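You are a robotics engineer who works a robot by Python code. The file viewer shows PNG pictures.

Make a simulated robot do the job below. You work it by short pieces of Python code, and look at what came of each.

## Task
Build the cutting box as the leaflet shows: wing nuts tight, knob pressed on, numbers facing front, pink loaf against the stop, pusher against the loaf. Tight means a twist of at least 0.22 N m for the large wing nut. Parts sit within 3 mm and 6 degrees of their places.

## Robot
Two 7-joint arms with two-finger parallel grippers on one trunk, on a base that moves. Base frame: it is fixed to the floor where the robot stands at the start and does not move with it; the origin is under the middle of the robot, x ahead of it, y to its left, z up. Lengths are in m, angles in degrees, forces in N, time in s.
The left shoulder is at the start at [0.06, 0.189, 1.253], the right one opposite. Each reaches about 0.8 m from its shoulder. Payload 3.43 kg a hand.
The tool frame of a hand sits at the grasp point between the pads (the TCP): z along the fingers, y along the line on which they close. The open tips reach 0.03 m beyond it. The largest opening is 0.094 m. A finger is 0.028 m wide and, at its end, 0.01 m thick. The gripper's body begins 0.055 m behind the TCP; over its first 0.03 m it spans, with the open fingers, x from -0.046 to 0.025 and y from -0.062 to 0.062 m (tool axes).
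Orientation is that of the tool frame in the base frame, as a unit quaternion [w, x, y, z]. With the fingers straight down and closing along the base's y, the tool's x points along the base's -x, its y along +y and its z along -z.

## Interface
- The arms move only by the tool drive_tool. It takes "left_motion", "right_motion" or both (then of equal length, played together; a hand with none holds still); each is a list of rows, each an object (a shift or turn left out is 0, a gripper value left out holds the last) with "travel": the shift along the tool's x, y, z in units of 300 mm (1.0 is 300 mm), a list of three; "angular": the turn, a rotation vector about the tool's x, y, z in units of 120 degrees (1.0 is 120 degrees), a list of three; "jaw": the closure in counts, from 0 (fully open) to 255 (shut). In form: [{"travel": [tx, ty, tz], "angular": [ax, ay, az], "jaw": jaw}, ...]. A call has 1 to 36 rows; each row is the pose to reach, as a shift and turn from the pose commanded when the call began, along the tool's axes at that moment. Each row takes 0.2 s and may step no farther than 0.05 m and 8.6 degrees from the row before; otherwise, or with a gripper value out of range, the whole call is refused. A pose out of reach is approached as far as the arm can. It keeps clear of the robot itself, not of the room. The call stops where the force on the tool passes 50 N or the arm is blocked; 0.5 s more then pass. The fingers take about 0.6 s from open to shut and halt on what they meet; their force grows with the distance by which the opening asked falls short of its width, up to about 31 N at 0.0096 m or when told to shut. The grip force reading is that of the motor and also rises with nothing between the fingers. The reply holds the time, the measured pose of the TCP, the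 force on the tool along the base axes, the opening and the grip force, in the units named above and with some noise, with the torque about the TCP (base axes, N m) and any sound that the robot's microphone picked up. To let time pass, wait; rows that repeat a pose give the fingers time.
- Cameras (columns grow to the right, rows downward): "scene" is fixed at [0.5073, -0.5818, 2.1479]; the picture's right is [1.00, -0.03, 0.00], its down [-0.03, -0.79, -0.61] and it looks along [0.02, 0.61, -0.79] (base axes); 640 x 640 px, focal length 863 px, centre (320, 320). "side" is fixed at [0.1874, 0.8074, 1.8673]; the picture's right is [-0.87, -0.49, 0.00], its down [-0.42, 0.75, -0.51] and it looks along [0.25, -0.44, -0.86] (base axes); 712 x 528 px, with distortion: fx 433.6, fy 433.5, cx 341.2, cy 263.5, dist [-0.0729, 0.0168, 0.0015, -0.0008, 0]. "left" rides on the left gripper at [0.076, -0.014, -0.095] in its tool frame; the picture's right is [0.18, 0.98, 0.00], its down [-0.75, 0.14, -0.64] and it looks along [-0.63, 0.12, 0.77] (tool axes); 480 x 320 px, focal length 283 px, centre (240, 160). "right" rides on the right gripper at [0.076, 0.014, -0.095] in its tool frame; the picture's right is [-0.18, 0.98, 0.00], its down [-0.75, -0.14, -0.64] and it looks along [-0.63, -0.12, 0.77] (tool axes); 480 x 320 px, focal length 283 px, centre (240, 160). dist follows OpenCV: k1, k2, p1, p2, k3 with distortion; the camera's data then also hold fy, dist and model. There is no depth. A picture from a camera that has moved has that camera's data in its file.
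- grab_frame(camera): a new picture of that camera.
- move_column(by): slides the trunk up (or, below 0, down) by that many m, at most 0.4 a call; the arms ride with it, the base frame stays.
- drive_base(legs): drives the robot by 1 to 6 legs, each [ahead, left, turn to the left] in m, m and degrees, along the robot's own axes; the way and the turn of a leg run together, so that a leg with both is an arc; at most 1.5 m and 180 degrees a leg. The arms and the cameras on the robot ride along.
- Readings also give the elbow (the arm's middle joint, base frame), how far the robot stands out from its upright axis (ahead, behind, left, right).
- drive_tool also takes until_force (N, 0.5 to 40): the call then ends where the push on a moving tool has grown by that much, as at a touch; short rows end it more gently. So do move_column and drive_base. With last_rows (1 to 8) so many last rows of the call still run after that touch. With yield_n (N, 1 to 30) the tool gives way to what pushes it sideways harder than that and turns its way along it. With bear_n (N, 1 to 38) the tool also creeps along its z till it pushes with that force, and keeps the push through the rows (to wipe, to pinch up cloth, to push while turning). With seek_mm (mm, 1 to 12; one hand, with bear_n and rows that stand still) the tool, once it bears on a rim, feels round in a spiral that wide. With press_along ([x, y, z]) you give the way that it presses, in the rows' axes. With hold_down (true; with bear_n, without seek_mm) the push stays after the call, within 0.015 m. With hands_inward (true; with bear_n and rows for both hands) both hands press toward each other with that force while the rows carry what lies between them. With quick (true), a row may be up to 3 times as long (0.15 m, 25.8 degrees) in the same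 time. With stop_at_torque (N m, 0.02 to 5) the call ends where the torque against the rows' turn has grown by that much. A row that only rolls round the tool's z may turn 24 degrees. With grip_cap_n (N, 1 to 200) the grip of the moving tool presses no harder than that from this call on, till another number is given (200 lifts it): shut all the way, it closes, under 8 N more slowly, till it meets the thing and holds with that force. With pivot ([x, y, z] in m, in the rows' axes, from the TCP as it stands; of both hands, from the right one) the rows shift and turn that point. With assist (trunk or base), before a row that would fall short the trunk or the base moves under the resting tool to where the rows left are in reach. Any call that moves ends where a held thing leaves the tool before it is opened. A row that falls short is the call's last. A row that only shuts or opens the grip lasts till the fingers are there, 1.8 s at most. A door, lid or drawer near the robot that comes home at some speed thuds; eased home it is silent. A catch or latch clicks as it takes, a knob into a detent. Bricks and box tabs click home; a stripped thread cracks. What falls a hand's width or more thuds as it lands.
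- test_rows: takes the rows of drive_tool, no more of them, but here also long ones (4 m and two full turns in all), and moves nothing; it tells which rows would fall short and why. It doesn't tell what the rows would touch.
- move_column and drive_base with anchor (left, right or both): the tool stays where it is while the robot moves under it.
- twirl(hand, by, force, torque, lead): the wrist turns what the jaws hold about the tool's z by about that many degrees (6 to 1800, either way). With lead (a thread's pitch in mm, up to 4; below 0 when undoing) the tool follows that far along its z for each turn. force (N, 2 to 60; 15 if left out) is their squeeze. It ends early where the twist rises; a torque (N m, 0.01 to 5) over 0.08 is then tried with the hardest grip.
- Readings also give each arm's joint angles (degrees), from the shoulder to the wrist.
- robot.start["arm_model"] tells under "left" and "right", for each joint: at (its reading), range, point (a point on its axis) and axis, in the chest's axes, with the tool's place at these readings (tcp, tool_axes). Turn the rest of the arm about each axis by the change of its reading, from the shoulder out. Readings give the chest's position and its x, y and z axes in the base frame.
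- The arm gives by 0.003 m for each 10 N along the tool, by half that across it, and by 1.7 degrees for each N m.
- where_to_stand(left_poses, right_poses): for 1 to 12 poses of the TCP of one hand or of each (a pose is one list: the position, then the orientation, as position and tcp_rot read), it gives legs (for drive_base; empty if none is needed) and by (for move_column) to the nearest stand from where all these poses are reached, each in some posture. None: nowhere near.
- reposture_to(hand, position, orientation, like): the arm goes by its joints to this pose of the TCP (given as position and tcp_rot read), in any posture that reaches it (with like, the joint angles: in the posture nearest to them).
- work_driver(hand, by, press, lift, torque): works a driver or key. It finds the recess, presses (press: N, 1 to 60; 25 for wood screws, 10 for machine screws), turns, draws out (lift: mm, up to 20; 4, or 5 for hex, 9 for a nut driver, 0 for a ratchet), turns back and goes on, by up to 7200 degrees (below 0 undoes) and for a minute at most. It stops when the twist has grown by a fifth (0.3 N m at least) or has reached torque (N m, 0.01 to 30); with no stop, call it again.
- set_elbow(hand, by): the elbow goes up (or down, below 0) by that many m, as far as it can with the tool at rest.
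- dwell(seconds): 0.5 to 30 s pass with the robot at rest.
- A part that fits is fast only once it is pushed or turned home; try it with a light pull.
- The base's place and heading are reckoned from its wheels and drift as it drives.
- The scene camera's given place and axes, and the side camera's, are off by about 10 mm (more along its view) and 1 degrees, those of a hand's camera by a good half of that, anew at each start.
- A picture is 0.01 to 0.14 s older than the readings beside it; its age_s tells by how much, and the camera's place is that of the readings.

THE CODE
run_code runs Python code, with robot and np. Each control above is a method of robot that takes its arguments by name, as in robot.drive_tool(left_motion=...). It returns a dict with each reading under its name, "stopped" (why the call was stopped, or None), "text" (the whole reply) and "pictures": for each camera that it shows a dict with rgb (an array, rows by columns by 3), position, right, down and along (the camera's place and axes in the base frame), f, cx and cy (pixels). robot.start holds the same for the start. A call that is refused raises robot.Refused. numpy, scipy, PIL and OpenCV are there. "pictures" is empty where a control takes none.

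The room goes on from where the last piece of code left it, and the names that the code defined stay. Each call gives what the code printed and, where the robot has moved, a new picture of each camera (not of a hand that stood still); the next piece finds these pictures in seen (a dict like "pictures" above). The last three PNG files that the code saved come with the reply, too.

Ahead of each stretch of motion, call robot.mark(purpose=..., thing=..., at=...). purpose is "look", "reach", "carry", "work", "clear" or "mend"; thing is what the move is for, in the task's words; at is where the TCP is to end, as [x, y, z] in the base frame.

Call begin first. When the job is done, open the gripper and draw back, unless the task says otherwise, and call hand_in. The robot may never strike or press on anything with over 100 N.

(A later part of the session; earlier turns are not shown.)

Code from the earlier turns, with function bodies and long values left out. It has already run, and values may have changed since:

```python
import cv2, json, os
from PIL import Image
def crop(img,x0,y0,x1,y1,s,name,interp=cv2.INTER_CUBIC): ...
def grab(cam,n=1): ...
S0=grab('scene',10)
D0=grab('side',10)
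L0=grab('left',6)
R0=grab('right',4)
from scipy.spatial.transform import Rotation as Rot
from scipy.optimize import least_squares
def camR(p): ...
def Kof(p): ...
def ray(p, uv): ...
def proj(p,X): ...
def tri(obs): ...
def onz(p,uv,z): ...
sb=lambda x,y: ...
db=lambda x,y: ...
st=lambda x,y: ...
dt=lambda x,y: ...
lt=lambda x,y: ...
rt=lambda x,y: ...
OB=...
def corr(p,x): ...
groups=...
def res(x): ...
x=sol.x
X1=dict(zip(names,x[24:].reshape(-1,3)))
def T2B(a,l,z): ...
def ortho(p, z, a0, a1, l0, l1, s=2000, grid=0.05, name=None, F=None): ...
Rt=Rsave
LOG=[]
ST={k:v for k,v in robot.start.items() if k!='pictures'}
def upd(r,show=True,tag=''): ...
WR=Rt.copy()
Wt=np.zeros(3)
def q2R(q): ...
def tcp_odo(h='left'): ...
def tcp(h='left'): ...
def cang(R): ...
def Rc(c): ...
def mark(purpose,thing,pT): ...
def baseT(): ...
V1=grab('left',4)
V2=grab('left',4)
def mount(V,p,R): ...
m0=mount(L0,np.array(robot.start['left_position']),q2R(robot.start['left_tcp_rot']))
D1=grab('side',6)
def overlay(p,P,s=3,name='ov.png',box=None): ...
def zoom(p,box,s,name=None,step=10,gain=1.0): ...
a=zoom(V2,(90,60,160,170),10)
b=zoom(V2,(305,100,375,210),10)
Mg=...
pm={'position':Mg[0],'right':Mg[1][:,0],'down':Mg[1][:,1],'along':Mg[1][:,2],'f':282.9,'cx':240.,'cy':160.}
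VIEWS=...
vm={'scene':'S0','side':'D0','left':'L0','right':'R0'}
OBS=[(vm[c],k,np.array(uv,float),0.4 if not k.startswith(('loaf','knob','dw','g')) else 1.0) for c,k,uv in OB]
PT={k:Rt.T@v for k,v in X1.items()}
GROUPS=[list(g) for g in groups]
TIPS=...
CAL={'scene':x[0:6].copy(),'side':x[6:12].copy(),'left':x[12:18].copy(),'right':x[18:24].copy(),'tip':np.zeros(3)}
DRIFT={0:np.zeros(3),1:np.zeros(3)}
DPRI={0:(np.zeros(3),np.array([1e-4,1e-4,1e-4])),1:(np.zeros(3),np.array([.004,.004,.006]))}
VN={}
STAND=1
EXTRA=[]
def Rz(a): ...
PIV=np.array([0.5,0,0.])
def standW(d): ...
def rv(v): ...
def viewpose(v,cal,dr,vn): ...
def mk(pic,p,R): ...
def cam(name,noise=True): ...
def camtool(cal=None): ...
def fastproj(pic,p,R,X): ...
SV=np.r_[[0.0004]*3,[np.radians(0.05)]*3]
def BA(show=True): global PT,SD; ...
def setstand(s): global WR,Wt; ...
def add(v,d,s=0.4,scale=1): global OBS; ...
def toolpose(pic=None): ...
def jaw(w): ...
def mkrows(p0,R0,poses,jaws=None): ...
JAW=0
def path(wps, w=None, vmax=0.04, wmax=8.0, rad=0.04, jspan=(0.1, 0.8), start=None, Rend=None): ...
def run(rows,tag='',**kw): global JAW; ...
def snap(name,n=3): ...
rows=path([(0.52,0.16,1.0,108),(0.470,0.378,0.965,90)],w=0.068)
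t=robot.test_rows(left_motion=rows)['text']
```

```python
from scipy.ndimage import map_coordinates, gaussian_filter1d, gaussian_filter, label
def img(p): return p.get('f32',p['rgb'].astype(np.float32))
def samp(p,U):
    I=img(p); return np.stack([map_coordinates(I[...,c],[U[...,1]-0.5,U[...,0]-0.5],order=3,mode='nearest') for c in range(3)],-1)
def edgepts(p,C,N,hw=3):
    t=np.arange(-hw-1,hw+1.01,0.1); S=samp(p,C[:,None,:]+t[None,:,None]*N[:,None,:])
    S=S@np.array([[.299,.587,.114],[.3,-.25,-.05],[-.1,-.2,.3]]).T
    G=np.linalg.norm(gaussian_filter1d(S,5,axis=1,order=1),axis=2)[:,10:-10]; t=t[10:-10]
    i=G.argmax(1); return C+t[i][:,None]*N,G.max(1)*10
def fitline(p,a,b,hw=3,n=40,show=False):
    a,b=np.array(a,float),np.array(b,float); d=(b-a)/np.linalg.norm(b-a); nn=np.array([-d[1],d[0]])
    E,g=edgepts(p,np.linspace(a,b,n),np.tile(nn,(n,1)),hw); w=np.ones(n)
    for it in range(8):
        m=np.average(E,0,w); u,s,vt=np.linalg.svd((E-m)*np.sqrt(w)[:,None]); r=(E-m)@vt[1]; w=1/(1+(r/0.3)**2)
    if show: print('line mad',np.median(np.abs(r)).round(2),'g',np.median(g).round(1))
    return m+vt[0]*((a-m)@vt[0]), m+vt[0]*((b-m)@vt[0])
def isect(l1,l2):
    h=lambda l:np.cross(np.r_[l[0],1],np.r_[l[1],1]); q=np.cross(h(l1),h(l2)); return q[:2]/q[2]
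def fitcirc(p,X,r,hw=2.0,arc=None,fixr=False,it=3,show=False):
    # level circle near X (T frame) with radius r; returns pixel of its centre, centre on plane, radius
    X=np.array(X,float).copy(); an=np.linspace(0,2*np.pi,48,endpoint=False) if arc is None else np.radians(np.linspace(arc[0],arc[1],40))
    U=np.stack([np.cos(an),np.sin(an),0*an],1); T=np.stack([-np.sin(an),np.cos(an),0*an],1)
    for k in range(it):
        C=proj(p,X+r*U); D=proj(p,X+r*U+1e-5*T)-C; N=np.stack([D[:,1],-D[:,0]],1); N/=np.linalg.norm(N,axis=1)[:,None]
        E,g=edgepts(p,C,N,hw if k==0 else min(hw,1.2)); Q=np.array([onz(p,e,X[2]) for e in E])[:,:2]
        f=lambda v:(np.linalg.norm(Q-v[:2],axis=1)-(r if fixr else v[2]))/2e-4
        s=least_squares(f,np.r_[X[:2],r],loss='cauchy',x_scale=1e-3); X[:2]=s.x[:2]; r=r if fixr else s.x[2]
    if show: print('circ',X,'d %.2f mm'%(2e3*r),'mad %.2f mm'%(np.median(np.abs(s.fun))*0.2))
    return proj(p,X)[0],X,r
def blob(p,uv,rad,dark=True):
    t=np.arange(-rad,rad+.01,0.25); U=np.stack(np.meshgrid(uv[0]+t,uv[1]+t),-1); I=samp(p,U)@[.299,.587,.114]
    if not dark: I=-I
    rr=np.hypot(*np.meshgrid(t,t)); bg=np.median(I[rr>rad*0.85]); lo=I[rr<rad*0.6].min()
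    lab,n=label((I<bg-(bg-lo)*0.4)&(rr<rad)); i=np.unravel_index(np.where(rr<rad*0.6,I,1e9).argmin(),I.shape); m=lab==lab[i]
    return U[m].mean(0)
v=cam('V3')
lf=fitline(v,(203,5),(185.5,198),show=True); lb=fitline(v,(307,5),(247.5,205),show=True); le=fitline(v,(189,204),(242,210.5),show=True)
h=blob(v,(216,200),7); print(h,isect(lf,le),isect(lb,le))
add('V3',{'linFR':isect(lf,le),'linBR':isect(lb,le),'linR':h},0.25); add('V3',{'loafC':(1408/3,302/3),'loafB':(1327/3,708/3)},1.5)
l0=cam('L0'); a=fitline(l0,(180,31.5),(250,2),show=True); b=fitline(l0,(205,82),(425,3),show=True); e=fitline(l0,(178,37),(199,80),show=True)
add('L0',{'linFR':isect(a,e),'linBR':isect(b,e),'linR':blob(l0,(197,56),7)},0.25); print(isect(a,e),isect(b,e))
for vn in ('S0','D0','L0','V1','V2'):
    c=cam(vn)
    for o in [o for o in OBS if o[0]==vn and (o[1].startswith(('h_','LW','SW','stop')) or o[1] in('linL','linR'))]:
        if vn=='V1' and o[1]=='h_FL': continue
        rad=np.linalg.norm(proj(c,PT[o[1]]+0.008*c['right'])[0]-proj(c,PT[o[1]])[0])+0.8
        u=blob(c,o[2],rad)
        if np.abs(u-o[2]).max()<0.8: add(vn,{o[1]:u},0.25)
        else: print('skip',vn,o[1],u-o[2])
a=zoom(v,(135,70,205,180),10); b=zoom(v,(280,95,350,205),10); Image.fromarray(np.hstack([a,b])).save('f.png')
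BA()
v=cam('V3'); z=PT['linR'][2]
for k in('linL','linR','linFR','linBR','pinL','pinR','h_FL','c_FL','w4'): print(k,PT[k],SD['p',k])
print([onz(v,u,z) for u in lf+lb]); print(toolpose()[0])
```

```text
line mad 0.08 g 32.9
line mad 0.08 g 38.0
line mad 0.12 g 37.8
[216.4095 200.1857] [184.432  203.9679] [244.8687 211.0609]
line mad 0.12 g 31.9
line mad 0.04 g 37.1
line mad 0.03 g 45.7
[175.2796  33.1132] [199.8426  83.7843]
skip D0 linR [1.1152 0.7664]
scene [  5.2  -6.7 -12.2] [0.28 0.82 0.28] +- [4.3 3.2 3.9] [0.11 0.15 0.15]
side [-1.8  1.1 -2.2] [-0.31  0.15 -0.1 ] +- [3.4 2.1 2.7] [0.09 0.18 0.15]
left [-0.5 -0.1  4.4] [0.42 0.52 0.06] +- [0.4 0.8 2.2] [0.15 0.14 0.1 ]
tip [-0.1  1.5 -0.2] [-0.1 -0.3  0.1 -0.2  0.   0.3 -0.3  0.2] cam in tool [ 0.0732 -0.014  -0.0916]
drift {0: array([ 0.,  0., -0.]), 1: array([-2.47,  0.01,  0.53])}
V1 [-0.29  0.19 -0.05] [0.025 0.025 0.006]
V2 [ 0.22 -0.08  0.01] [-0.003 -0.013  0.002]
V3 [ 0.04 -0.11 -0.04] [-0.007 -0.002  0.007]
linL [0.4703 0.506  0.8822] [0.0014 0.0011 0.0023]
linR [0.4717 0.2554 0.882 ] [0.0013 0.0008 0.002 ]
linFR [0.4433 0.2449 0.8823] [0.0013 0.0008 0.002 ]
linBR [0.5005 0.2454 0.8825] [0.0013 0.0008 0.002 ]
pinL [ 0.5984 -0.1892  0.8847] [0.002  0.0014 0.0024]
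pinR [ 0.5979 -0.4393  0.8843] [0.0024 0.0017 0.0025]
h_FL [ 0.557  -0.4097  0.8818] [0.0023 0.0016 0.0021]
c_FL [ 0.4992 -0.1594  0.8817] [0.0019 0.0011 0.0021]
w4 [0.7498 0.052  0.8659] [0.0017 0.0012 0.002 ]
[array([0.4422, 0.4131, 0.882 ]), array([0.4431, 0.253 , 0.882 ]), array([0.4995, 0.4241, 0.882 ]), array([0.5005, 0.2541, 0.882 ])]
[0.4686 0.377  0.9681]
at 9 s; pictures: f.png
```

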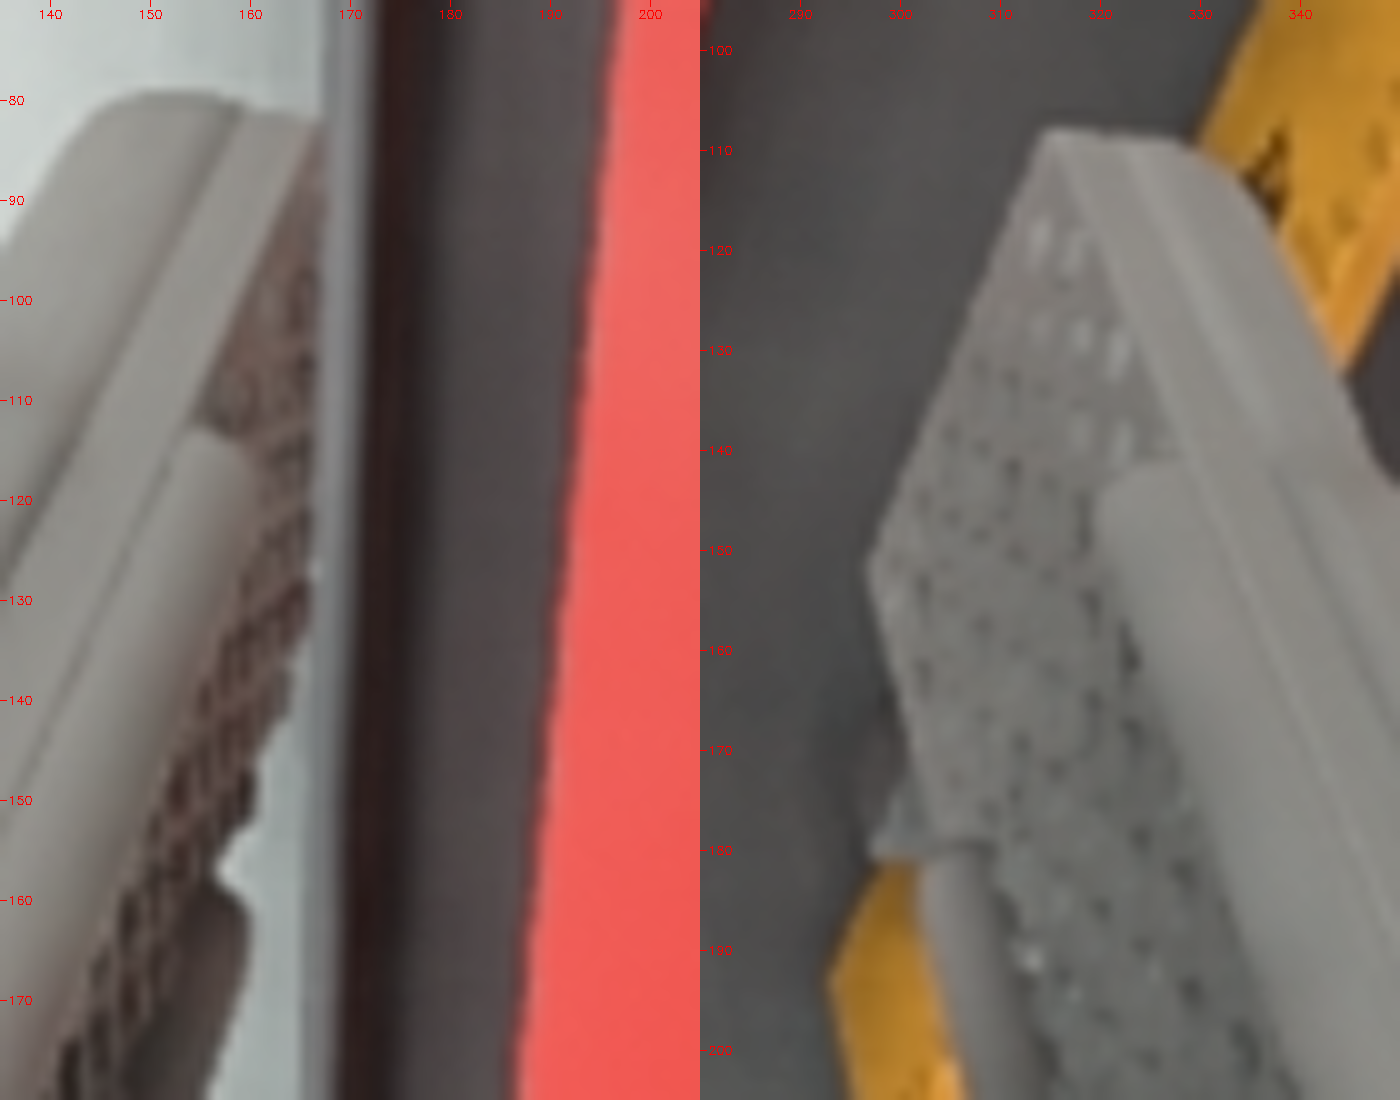

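```python
TIPS+=[((0.014,-1,0.0681),(167.3,81.8)),((0.014,1,0.0681),(314.3,107.6)),((-0.014,1,0.0681),(296.5,152.0))]
BA()
c=(PT['linL']+PT['linR'])/2; d=PT['linL']-PT['linR']; cc=np.degrees(np.arctan2(d[1],d[0])); print(c,cc)
mark('reach','red liner strip',[c[0],c[1],0.907])
run(path([(c[0],c[1],0.920,cc)],w=0.064,vmax=0.02),'down'); v=snap('V4'); overlay(v,PT,3,'v.png');
```

```text
scene [  6.4  -6.6 -10.9] [0.27 0.81 0.25] +- [4.2 3.2 3.7] [0.11 0.15 0.14]
side [-2.5  1.6 -0.8] [-0.32  0.13 -0.13] +- [3.4 2.  2.4] [0.09 0.18 0.14]
left [-0.5 -0.3  6.2] [0.4  0.55 0.02] +- [0.4 0.8 1.8] [0.15 0.13 0.09]
tip [-0.3  0.7 -0.2] [ 0.1 -0.3  0.3 -0.3 -0.5  0.4 -0.9  0.2 -0.3 -0.   0.7 -0.1  0.3  0.3] cam in tool [ 0.0722 -0.0138 -0.09  ]
drift {0: array([ 0.,  0., -0.]), 1: array([-2.06,  0.52,  0.49])}
V1 [-0.32  0.18 -0.06] [0.024 0.027 0.008]
V2 [ 0.21 -0.09  0.02] [-0.004 -0.012  0.001]
V3 [ 0.09 -0.08 -0.05] [-0.006 -0.004  0.01 ]
[0.4719 0.3804 0.8807] 90.34708415519863
down | t 10.8 stop: None | T [0.4731 0.3812 0.92  ] c 90.19 tilt [ 0.06 -0.1 ] F [-0.2 -0.5  0.4] M [-0.01  0.03 -0.01] w 0.064 g 0.0 j7 -154.4
    cam-derived [0.4727 0.3806 0.9203] c 90.07 tilt [ 0.25 -0.1 ] rows 4
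at 11 s; pictures: scene, left, side, v.png
```

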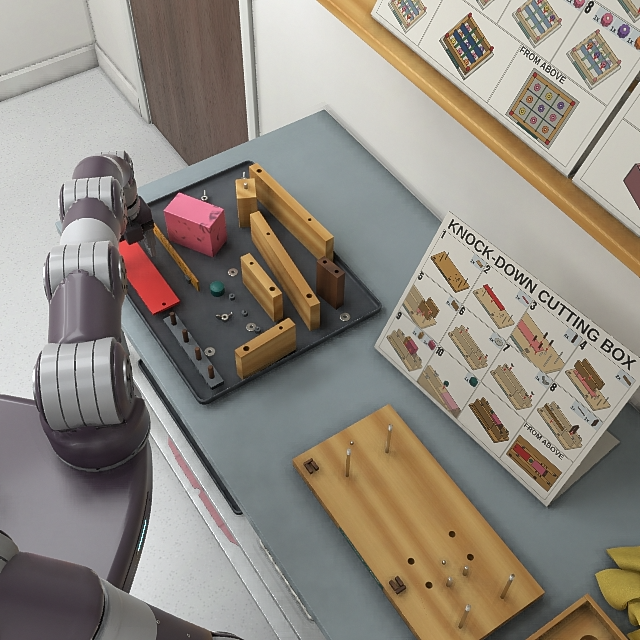

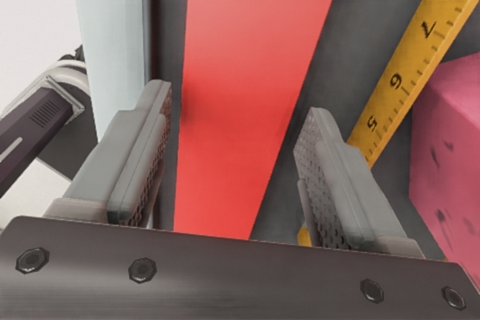

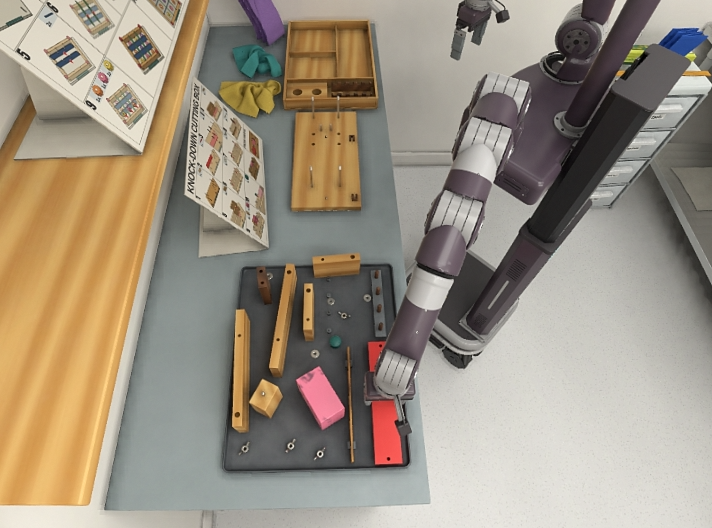

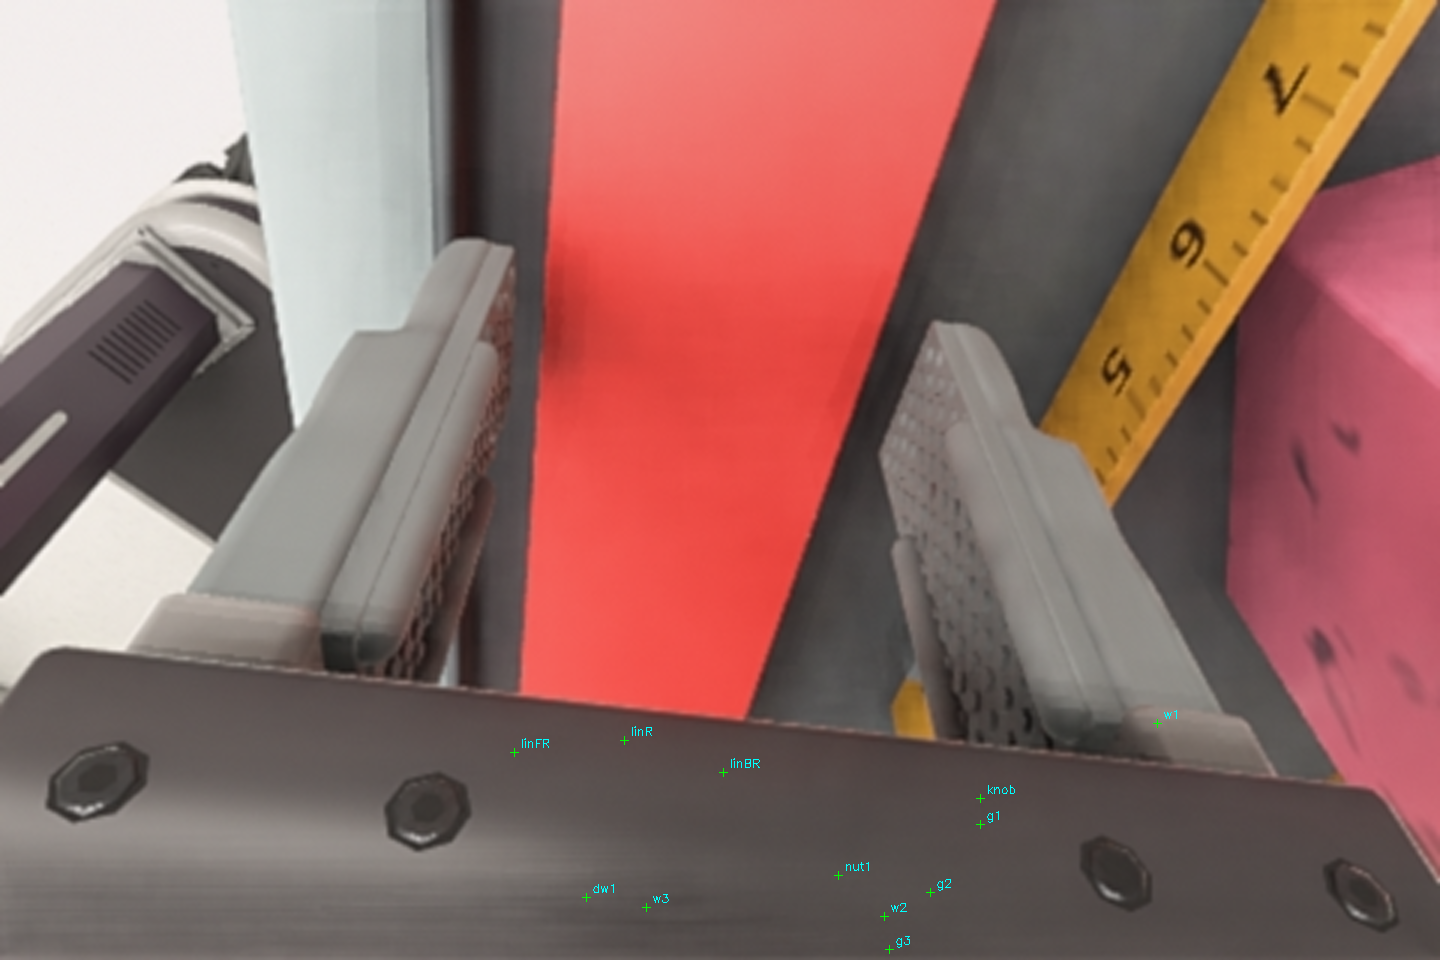

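```python
v=cam('V4'); ct=camtool()
lf4=fitline(v,(187,5),(174,225),show=True); lb4=fitline(v,(330,5),(251,232),show=True)
def intool(uv,z): return onz(camtool(),uv,z)
W_=np.linalg.norm(PT['linBR']-PT['linFR']); print('width',W_)
from scipy.optimize import brentq
for nm,(f,b) in {'V3':(lf,lb),'V4':(lf4,lb4)}.items():
    def ys(z):
        o=[]
        for l in (f,b):
            A,B=intool(l[0],z),intool(l[1],z); k=(A[1]-B[1])/(A[0]-B[0]); o.append((A[1]-k*A[0],np.degrees(np.arctan(k))))
        return np.array(o)
    z=brentq(lambda z:ys(z)[1,0]-ys(z)[0,0]-W_,0.0,0.2); print(nm,'z in tool',z,ys(z), 'tool',toolpose(VIEWS[nm]['pic'])[0])
print(LOG[-2][1]['left_joint angles'],LOG[-1][1]['left_joint angles'],LOG[-2][1]['chest position'],LOG[-1][1]['chest position'],LOG[-2][1]['chest axes'],LOG[-1][1]['chest axes'])
v3=cam('V3')
# tray rim, outer and inner edge of its top
for (a3,b3),(a4,b4) in [(((169.3,5),(167.5,70)),((142.3,5),(143.7,70))),(((174,5),(171.5,70)),((149.5,5),(149.5,70)))]:
    A=fitline(v3,a3,b3,hw=1.5,show=True);B=fitline(v,a4,b4,hw=1.5,show=True)
    for z in (0.865,0.87,0.875,0.88): print(z,onz(v3,A[1],z)[0].round(4),onz(v,B[1],z)[0].round(4))
zoom(S0,(140,290,200,330),16,'z.png');
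```

```text
line mad 0.12 g 31.9
line mad 0.04 g 37.0
width 0.05719054083785091
V3 z in tool 0.08712319170720516 [[-0.0262 -0.2887]
 [ 0.031  -0.3281]] tool [0.4693 0.3775 0.9681]
V4 z in tool 0.038789475853634896 [[-0.029  -0.2918]
 [ 0.0282 -0.2912]] tool [0.4727 0.3806 0.9203]
[109.4, 74.6, 5.4, 48.2, 0.2, 51.8, -154.6] [109.2, 85.0, 3.0, 39.6, 0.2, 52.5, -154.4] [0.1568, -0.1463, 1.2797] [0.1567, -0.1462, 1.2797] [[0.9681, -0.2505, 0.0003], [0.2505, 0.9681, -0.0018], [0.0002, 0.0018, 1.0]] [[0.9681, -0.2506, 0.0004], [0.2506, 0.9681, -0.0019], [0.0, 0.0019, 1.0]]
line mad 0.08 g 27.6
line mad 0.08 g 31.5
0.865 0.4221 0.4217
0.87 0.423 0.423
0.875 0.4238 0.4243
0.88 0.4247 0.4255
line mad 0.11 g 27.2
line mad 0.16 g 21.3
0.865 0.4255 0.4245
0.87 0.4263 0.4256
0.875 0.427 0.4268
0.88 0.4278 0.428
at 11 s; pictures: z.png
```

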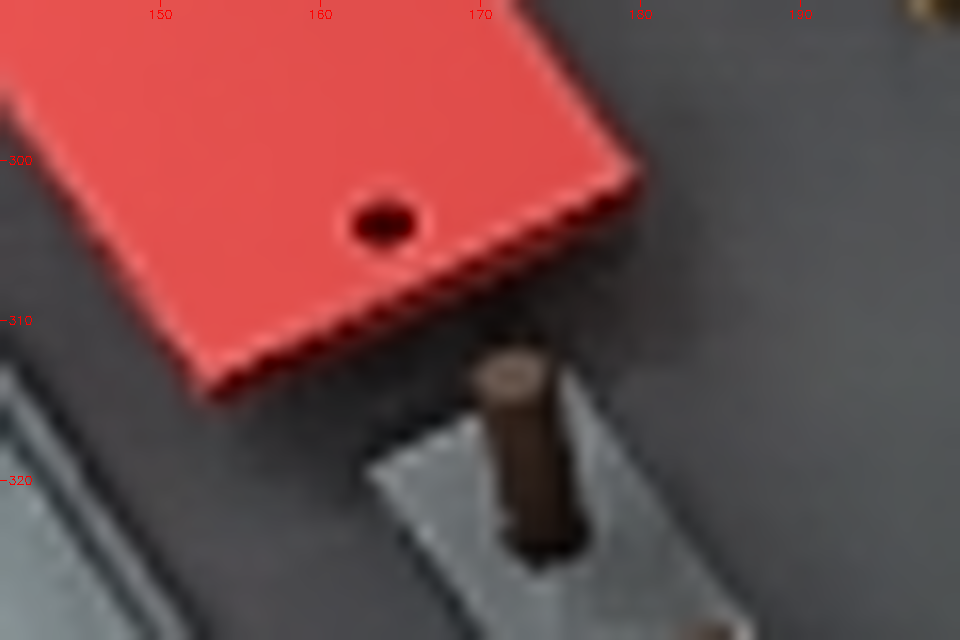

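```python
def rel(d,dc=0,n=2,w=None,hold=0,tilt=None):
    # small straight move by d (bench frame) and dc degrees, from the commanded pose
    p0,R0=toolpose(); u=np.linspace(0,1,n+1)[1:]; u=u*u*(3-2*u) if n>2 else u
    tl=np.zeros(3) if tilt is None else np.radians(tilt)
    poses=[(p0+np.array(d)*t,rv(tl*t)@Rz(np.radians(dc*t))@R0) for t in u]; poses+=[poses[-1]]*hold
    return mkrows(p0,R0,poses,None if w is None else [round(JAW+(jaw(w)-JAW)*t) for t in list(u)+[1]*hold])
def shut(rows,j=255): return rows+[dict(rows[-1],jaw=j)]
run(shut(rel([-0.0003,0,-0.0133],0.3,3)),'grip liner',grip_cap_n=20)
v=snap('V5'); G_lin=toolpose()
lf5=fitline(v,(185,5),(180,75),hw=5,show=True); lb5=fitline(v,(338,5),(312,85),hw=6,show=True)
zoom(v,(140,40,360,240),6,'v.png');
```

```text
grip liner | t 12.7 stop: None | T [0.472  0.3805 0.9067] c 90.70 tilt [0.3  0.17] F [1.1 0.4 0.1] M [ 0.16 -0.04 -0.03] w 0.0567 g 17.5 j7 -154.0
    cam-derived [0.4715 0.3812 0.9048] c 90.61 tilt [0.16 0.15] rows 4
line mad 0.07 g 35.4
line mad 0.09 g 35.0
at 13 s; pictures: scene, left, side, v.png
```

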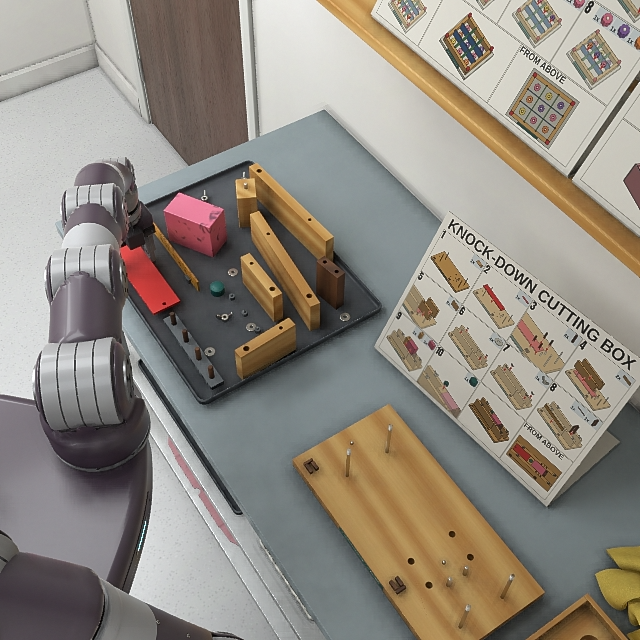

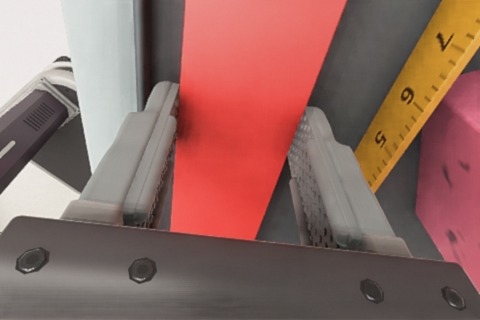

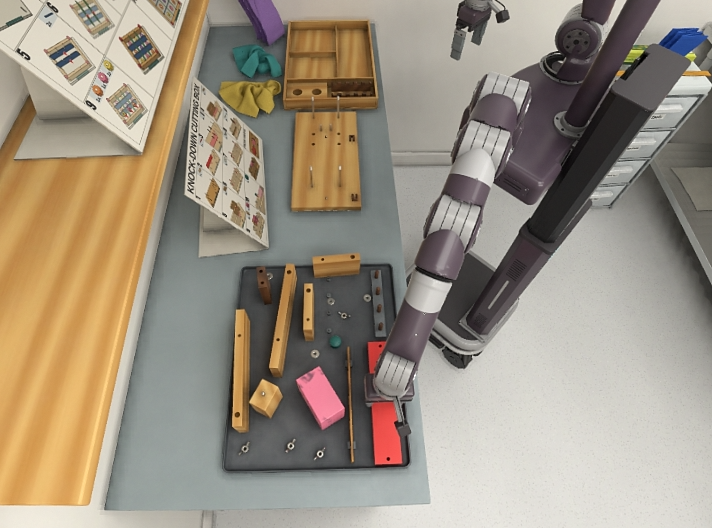

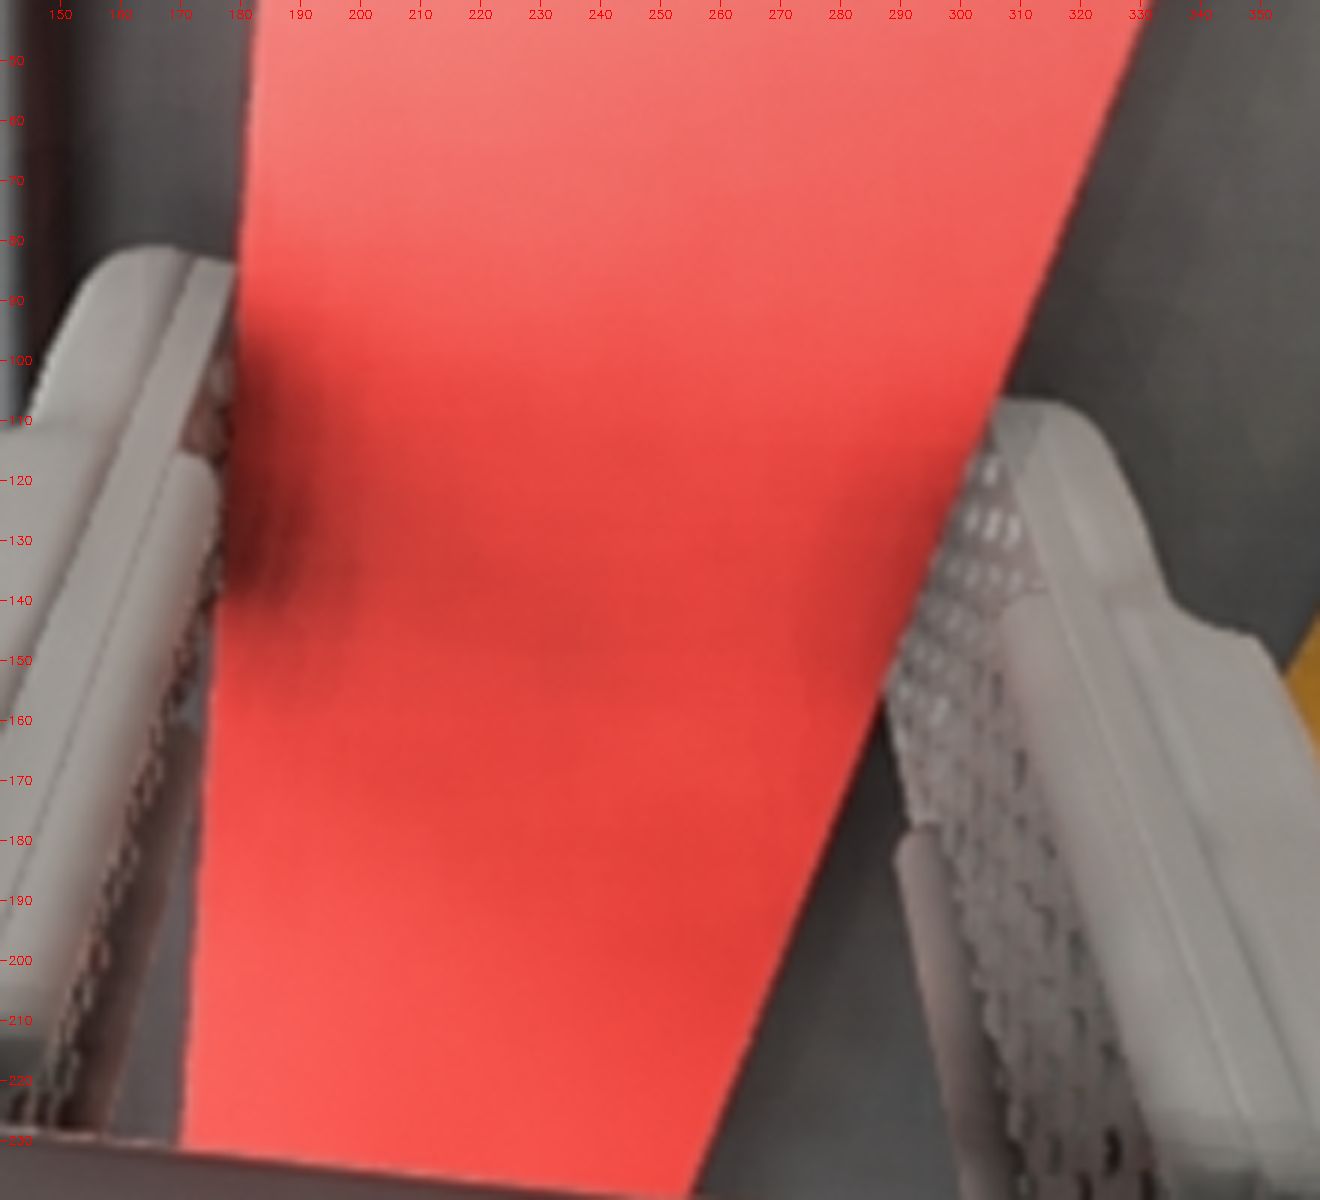

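```python
def linpose(name,W=None):
    v=cam(name); W=W or W_
    f=fitline(v,(184.5,5),(171,222),hw=3); b=fitline(v,(345,5),(257,233),hw=3)
    def rs(q):
        R=rv([0,q[3],q[2]]); r=[]
        for l,s in((f,-1),(b,1)):
            A,B=proj(camtool(),[np.array([0,q[0],q[1]])+R@[xx,s*W/2,0] for xx in(-0.05,0.05)]); n=np.array([-(B-A)[1],(B-A)[0]]);n/=np.linalg.norm(n)
            r+=[(u-A)@n for u in l]
        return r
    q=least_squares(rs,[0,0.025,0,0],x_scale=1e-3).x; print(name,'y,z mm',(q[:2]*1e3).round(2),'yaw,pitch',np.degrees(q[2:]).round(2)); return q
linpose('V5')
c=(PT['linL']+PT['linR'])/2; print('centre in tool',G_lin[1].T@(c-G_lin[0]))
pc=(PT['pinL']+PT['pinR'])/2; d=PT['pinL']-PT['pinR']; pcc=np.degrees(np.arctan2(d[1],d[0])); print(pc,pcc)
for k in('sFLt','sBLt','sFRt','sBRt','SW2big'): print(k,PT[k])
p0=G_lin[0]
rows=path([(p0[0],p0[1],1.02,None),(0.52,0.0,1.03,90),(pc[0],pc[1],1.03,pcc),(pc[0],pc[1],1.005,pcc)],rad=0.05)
t=robot.test_rows(left_motion=rows)['text']; print(len(rows),t)
```

```text
V5 y,z mm [ 0.05 25.08] yaw,pitch [ 0.25 -0.34]
centre in tool [-0.0009  0.0003  0.0242]
[ 0.5995 -0.3144  0.883 ] 89.92605391251925
sFLt [ 0.559  -0.2342  0.9656]
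sBLt [ 0.6398 -0.2343  0.9656]
sFRt [ 0.5585 -0.5291  0.9656]
sBRt [ 0.6394 -0.5298  0.9656]
SW2big [0.5326 0.0419 0.9372]
23 every row is in reach
at 13 s; pictures: scene, side
```

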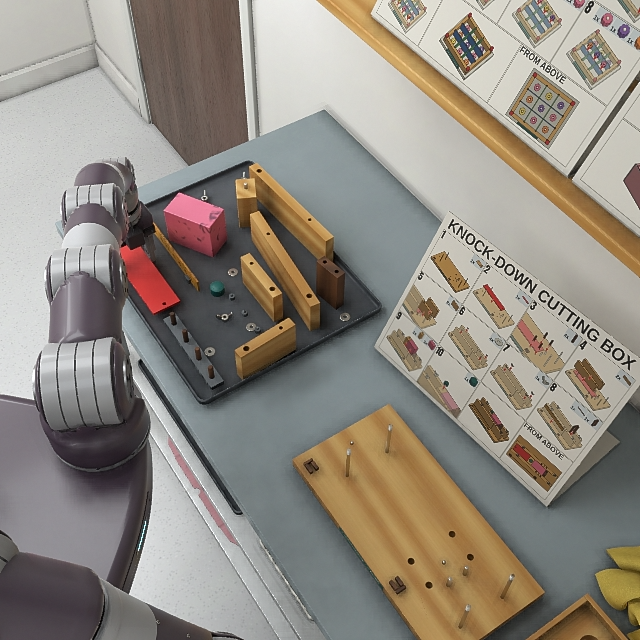

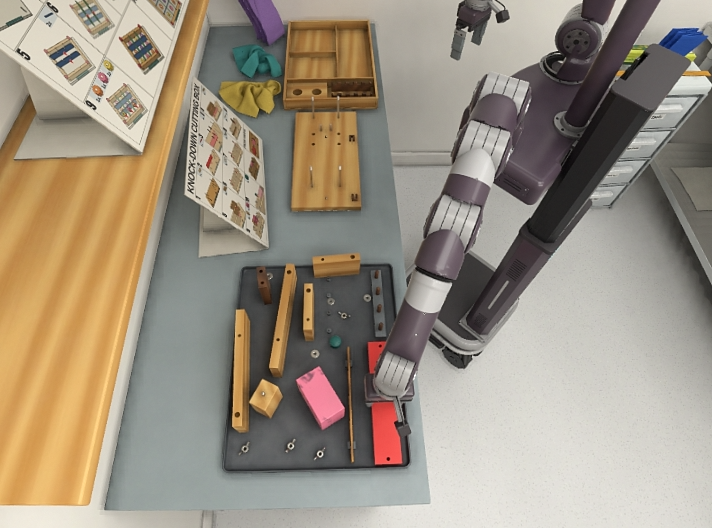

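```python
mark('carry','red liner strip',[pc[0],pc[1],0.911])
rows=path([(p0[0],p0[1],1.01,None),(0.53,0.0,1.02,90),(pc[0],pc[1],1.005,pcc)],rad=0.06)
run(rows,'carry liner'); v=snap('V6'); linpose('V6'); overlay(v,PT,3,'v.png')
def fsnap(name,c,n=4):
    VIEWS[name]=dict(cam=c,pic=grab(c,n)); return cam(name)
s=fsnap('S6','scene'); zoom(s,(280,390,560,640),4,'s.png',step=20);
```

```text
carry liner | t 18.2 stop: None | T [ 0.5986 -0.3161  1.0077] c 90.19 tilt [-0.31  0.08] F [-0.9 -0.5 -1.1] M [-0.02 -0.02 -0.02] w 0.0567 g 17.5 j7 -61.9
    cam-derived [ 0.5983 -0.3163  1.0069] c 90.25 tilt [-0.28  0.07] rows 23
V6 y,z mm [ 0.19 25.82] yaw,pitch [0.1  0.38]
at 18 s; pictures: scene, left, side, v.png, s.png
```

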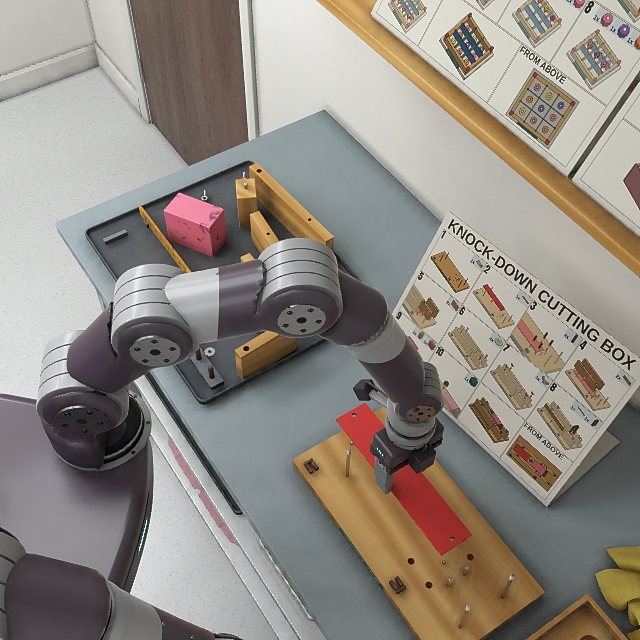

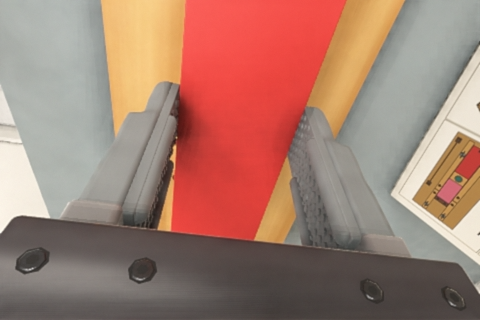

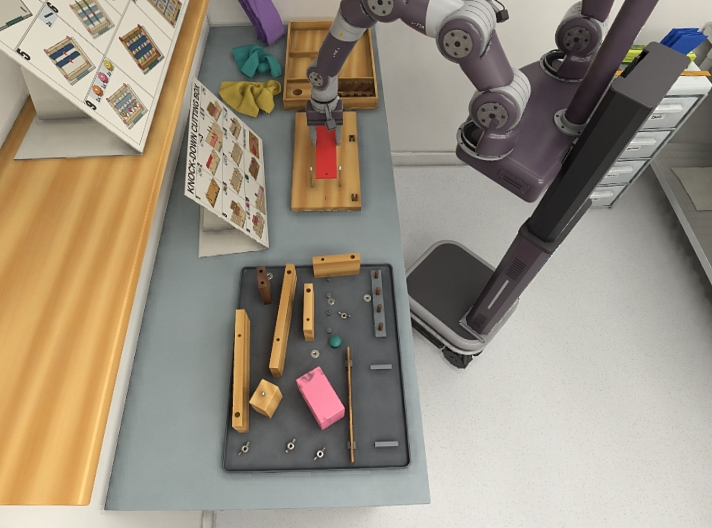

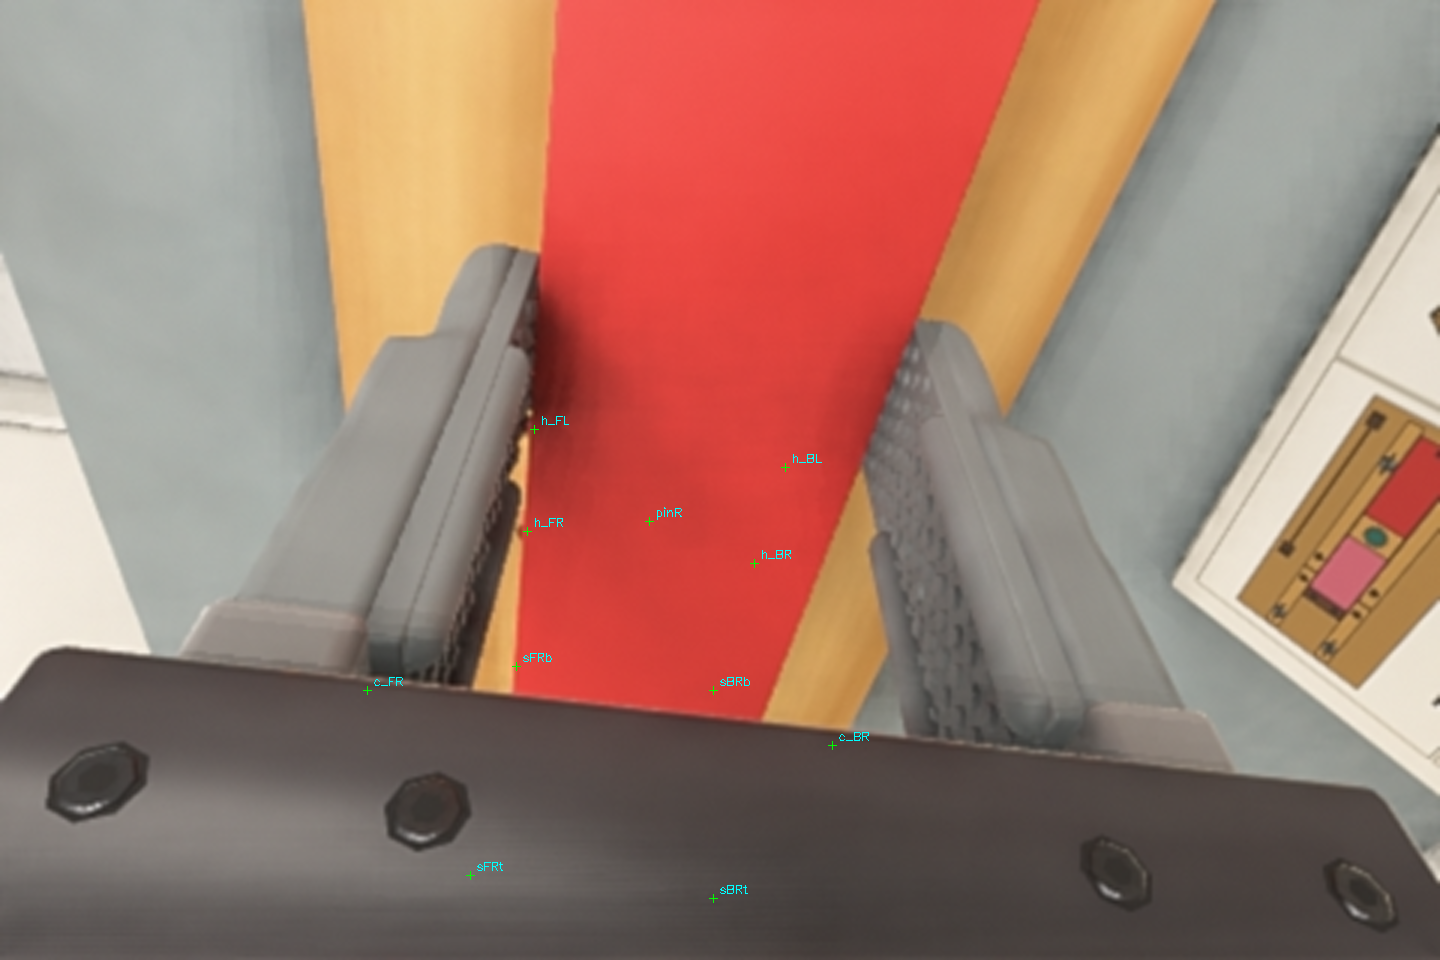

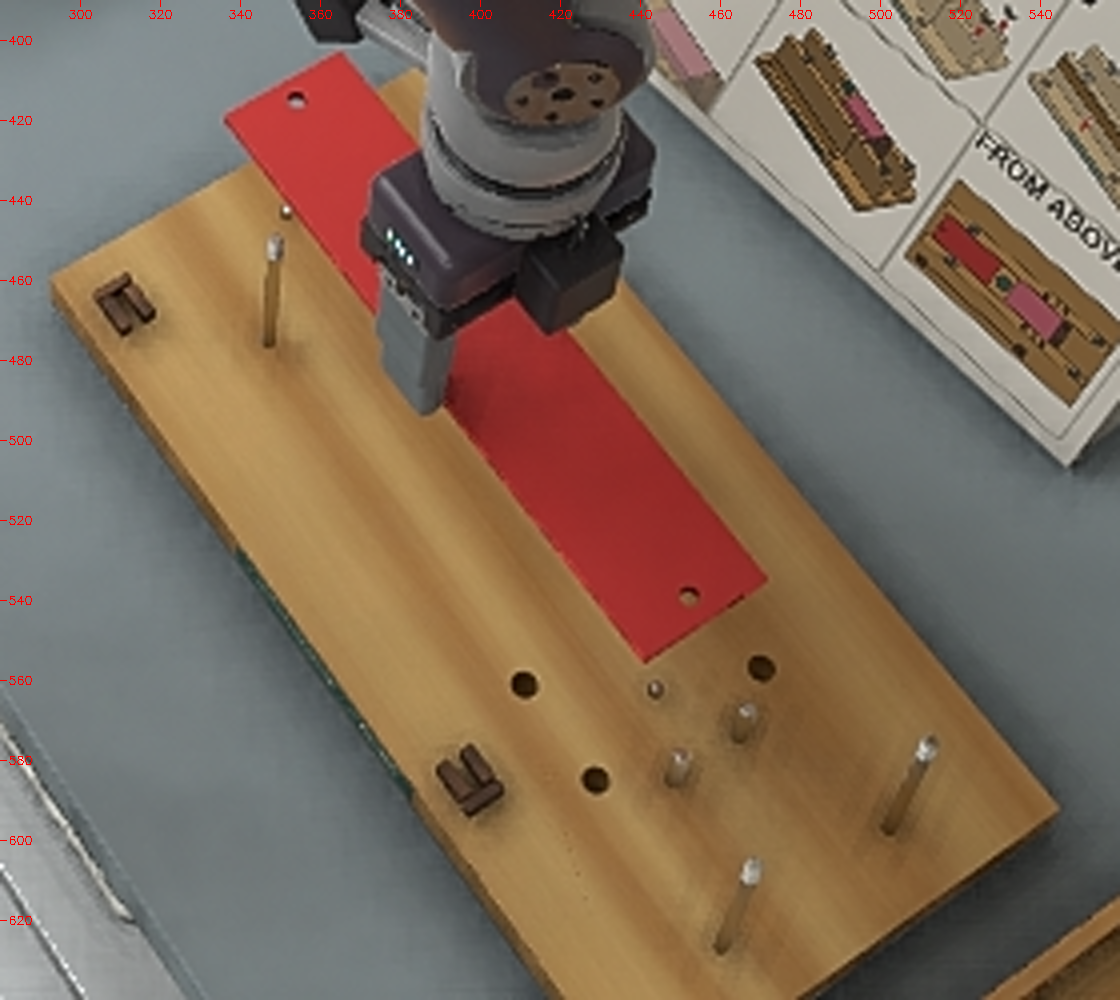

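```python
d6=fsnap('D6','side'); s=cam('S6'); v=cam('V6')
a=zoom(d6,(300,150,350,215),14); b=zoom(s,(335,400,385,465),14); c=zoom(s,(430,520,480,585),14)
Image.fromarray(np.hstack([a,b,c])).save('z.png')
p,R=toolpose(); q=linpose('V6'); Rl=R@rv([0,q[3],q[2]])
for sg in(1,-1):
    X=p+R@[-0.0009,q[0],q[1]]+Rl@[sg*0.1253,0,0]; print('pred',X,proj(s,X),proj(d6,X))
    u,Xc,r=fitcirc(s,X,0.0035,hw=1.5,show=True); print(u)
bf=fitline(v,(101,5),(114,130),show=True); bb=fitline(v,(403,5),(338,132),show=True)
z=PT['c_FL'][2]
print([onz(v,u,z) for u in bf],[onz(v,u,z) for u in bb]); print([PT[k] for k in('c_FL','c_FR','c_BL','c_BR')])
```

```text
V6 y,z mm [ 0.19 25.82] yaw,pitch [0.1  0.38]
pred [ 0.5981 -0.1919  0.9821] [[354.2459 413.4107]] [[325.8062 174.3862]]
circ [ 0.5965 -0.1937  0.9821] d 6.78 mm mad 0.19 mm
[354.107 414.675]
pred [ 0.5987 -0.4425  0.9801] [[453.0708 537.8138]] [[325.4108 111.9997]]
circ [ 0.5991 -0.4426  0.9801] d 2.82 mm mad 0.16 mm
[453.3783 537.7523]
line mad 0.11 g 25.9
line mad 0.05 g 20.4
[array([ 0.5002, -0.3027,  0.8802]), array([ 0.5004, -0.4063,  0.8802])] [array([ 0.7025, -0.2627,  0.8802]), array([ 0.7023, -0.3693,  0.8802])]
[array([ 0.5005, -0.1595,  0.8802]), array([ 0.4983, -0.5579,  0.8802]), array([ 0.6992, -0.1599,  0.8802]), array([ 0.6989, -0.5599,  0.8802])]
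at 18 s; pictures: none, as the robot has not moved
```

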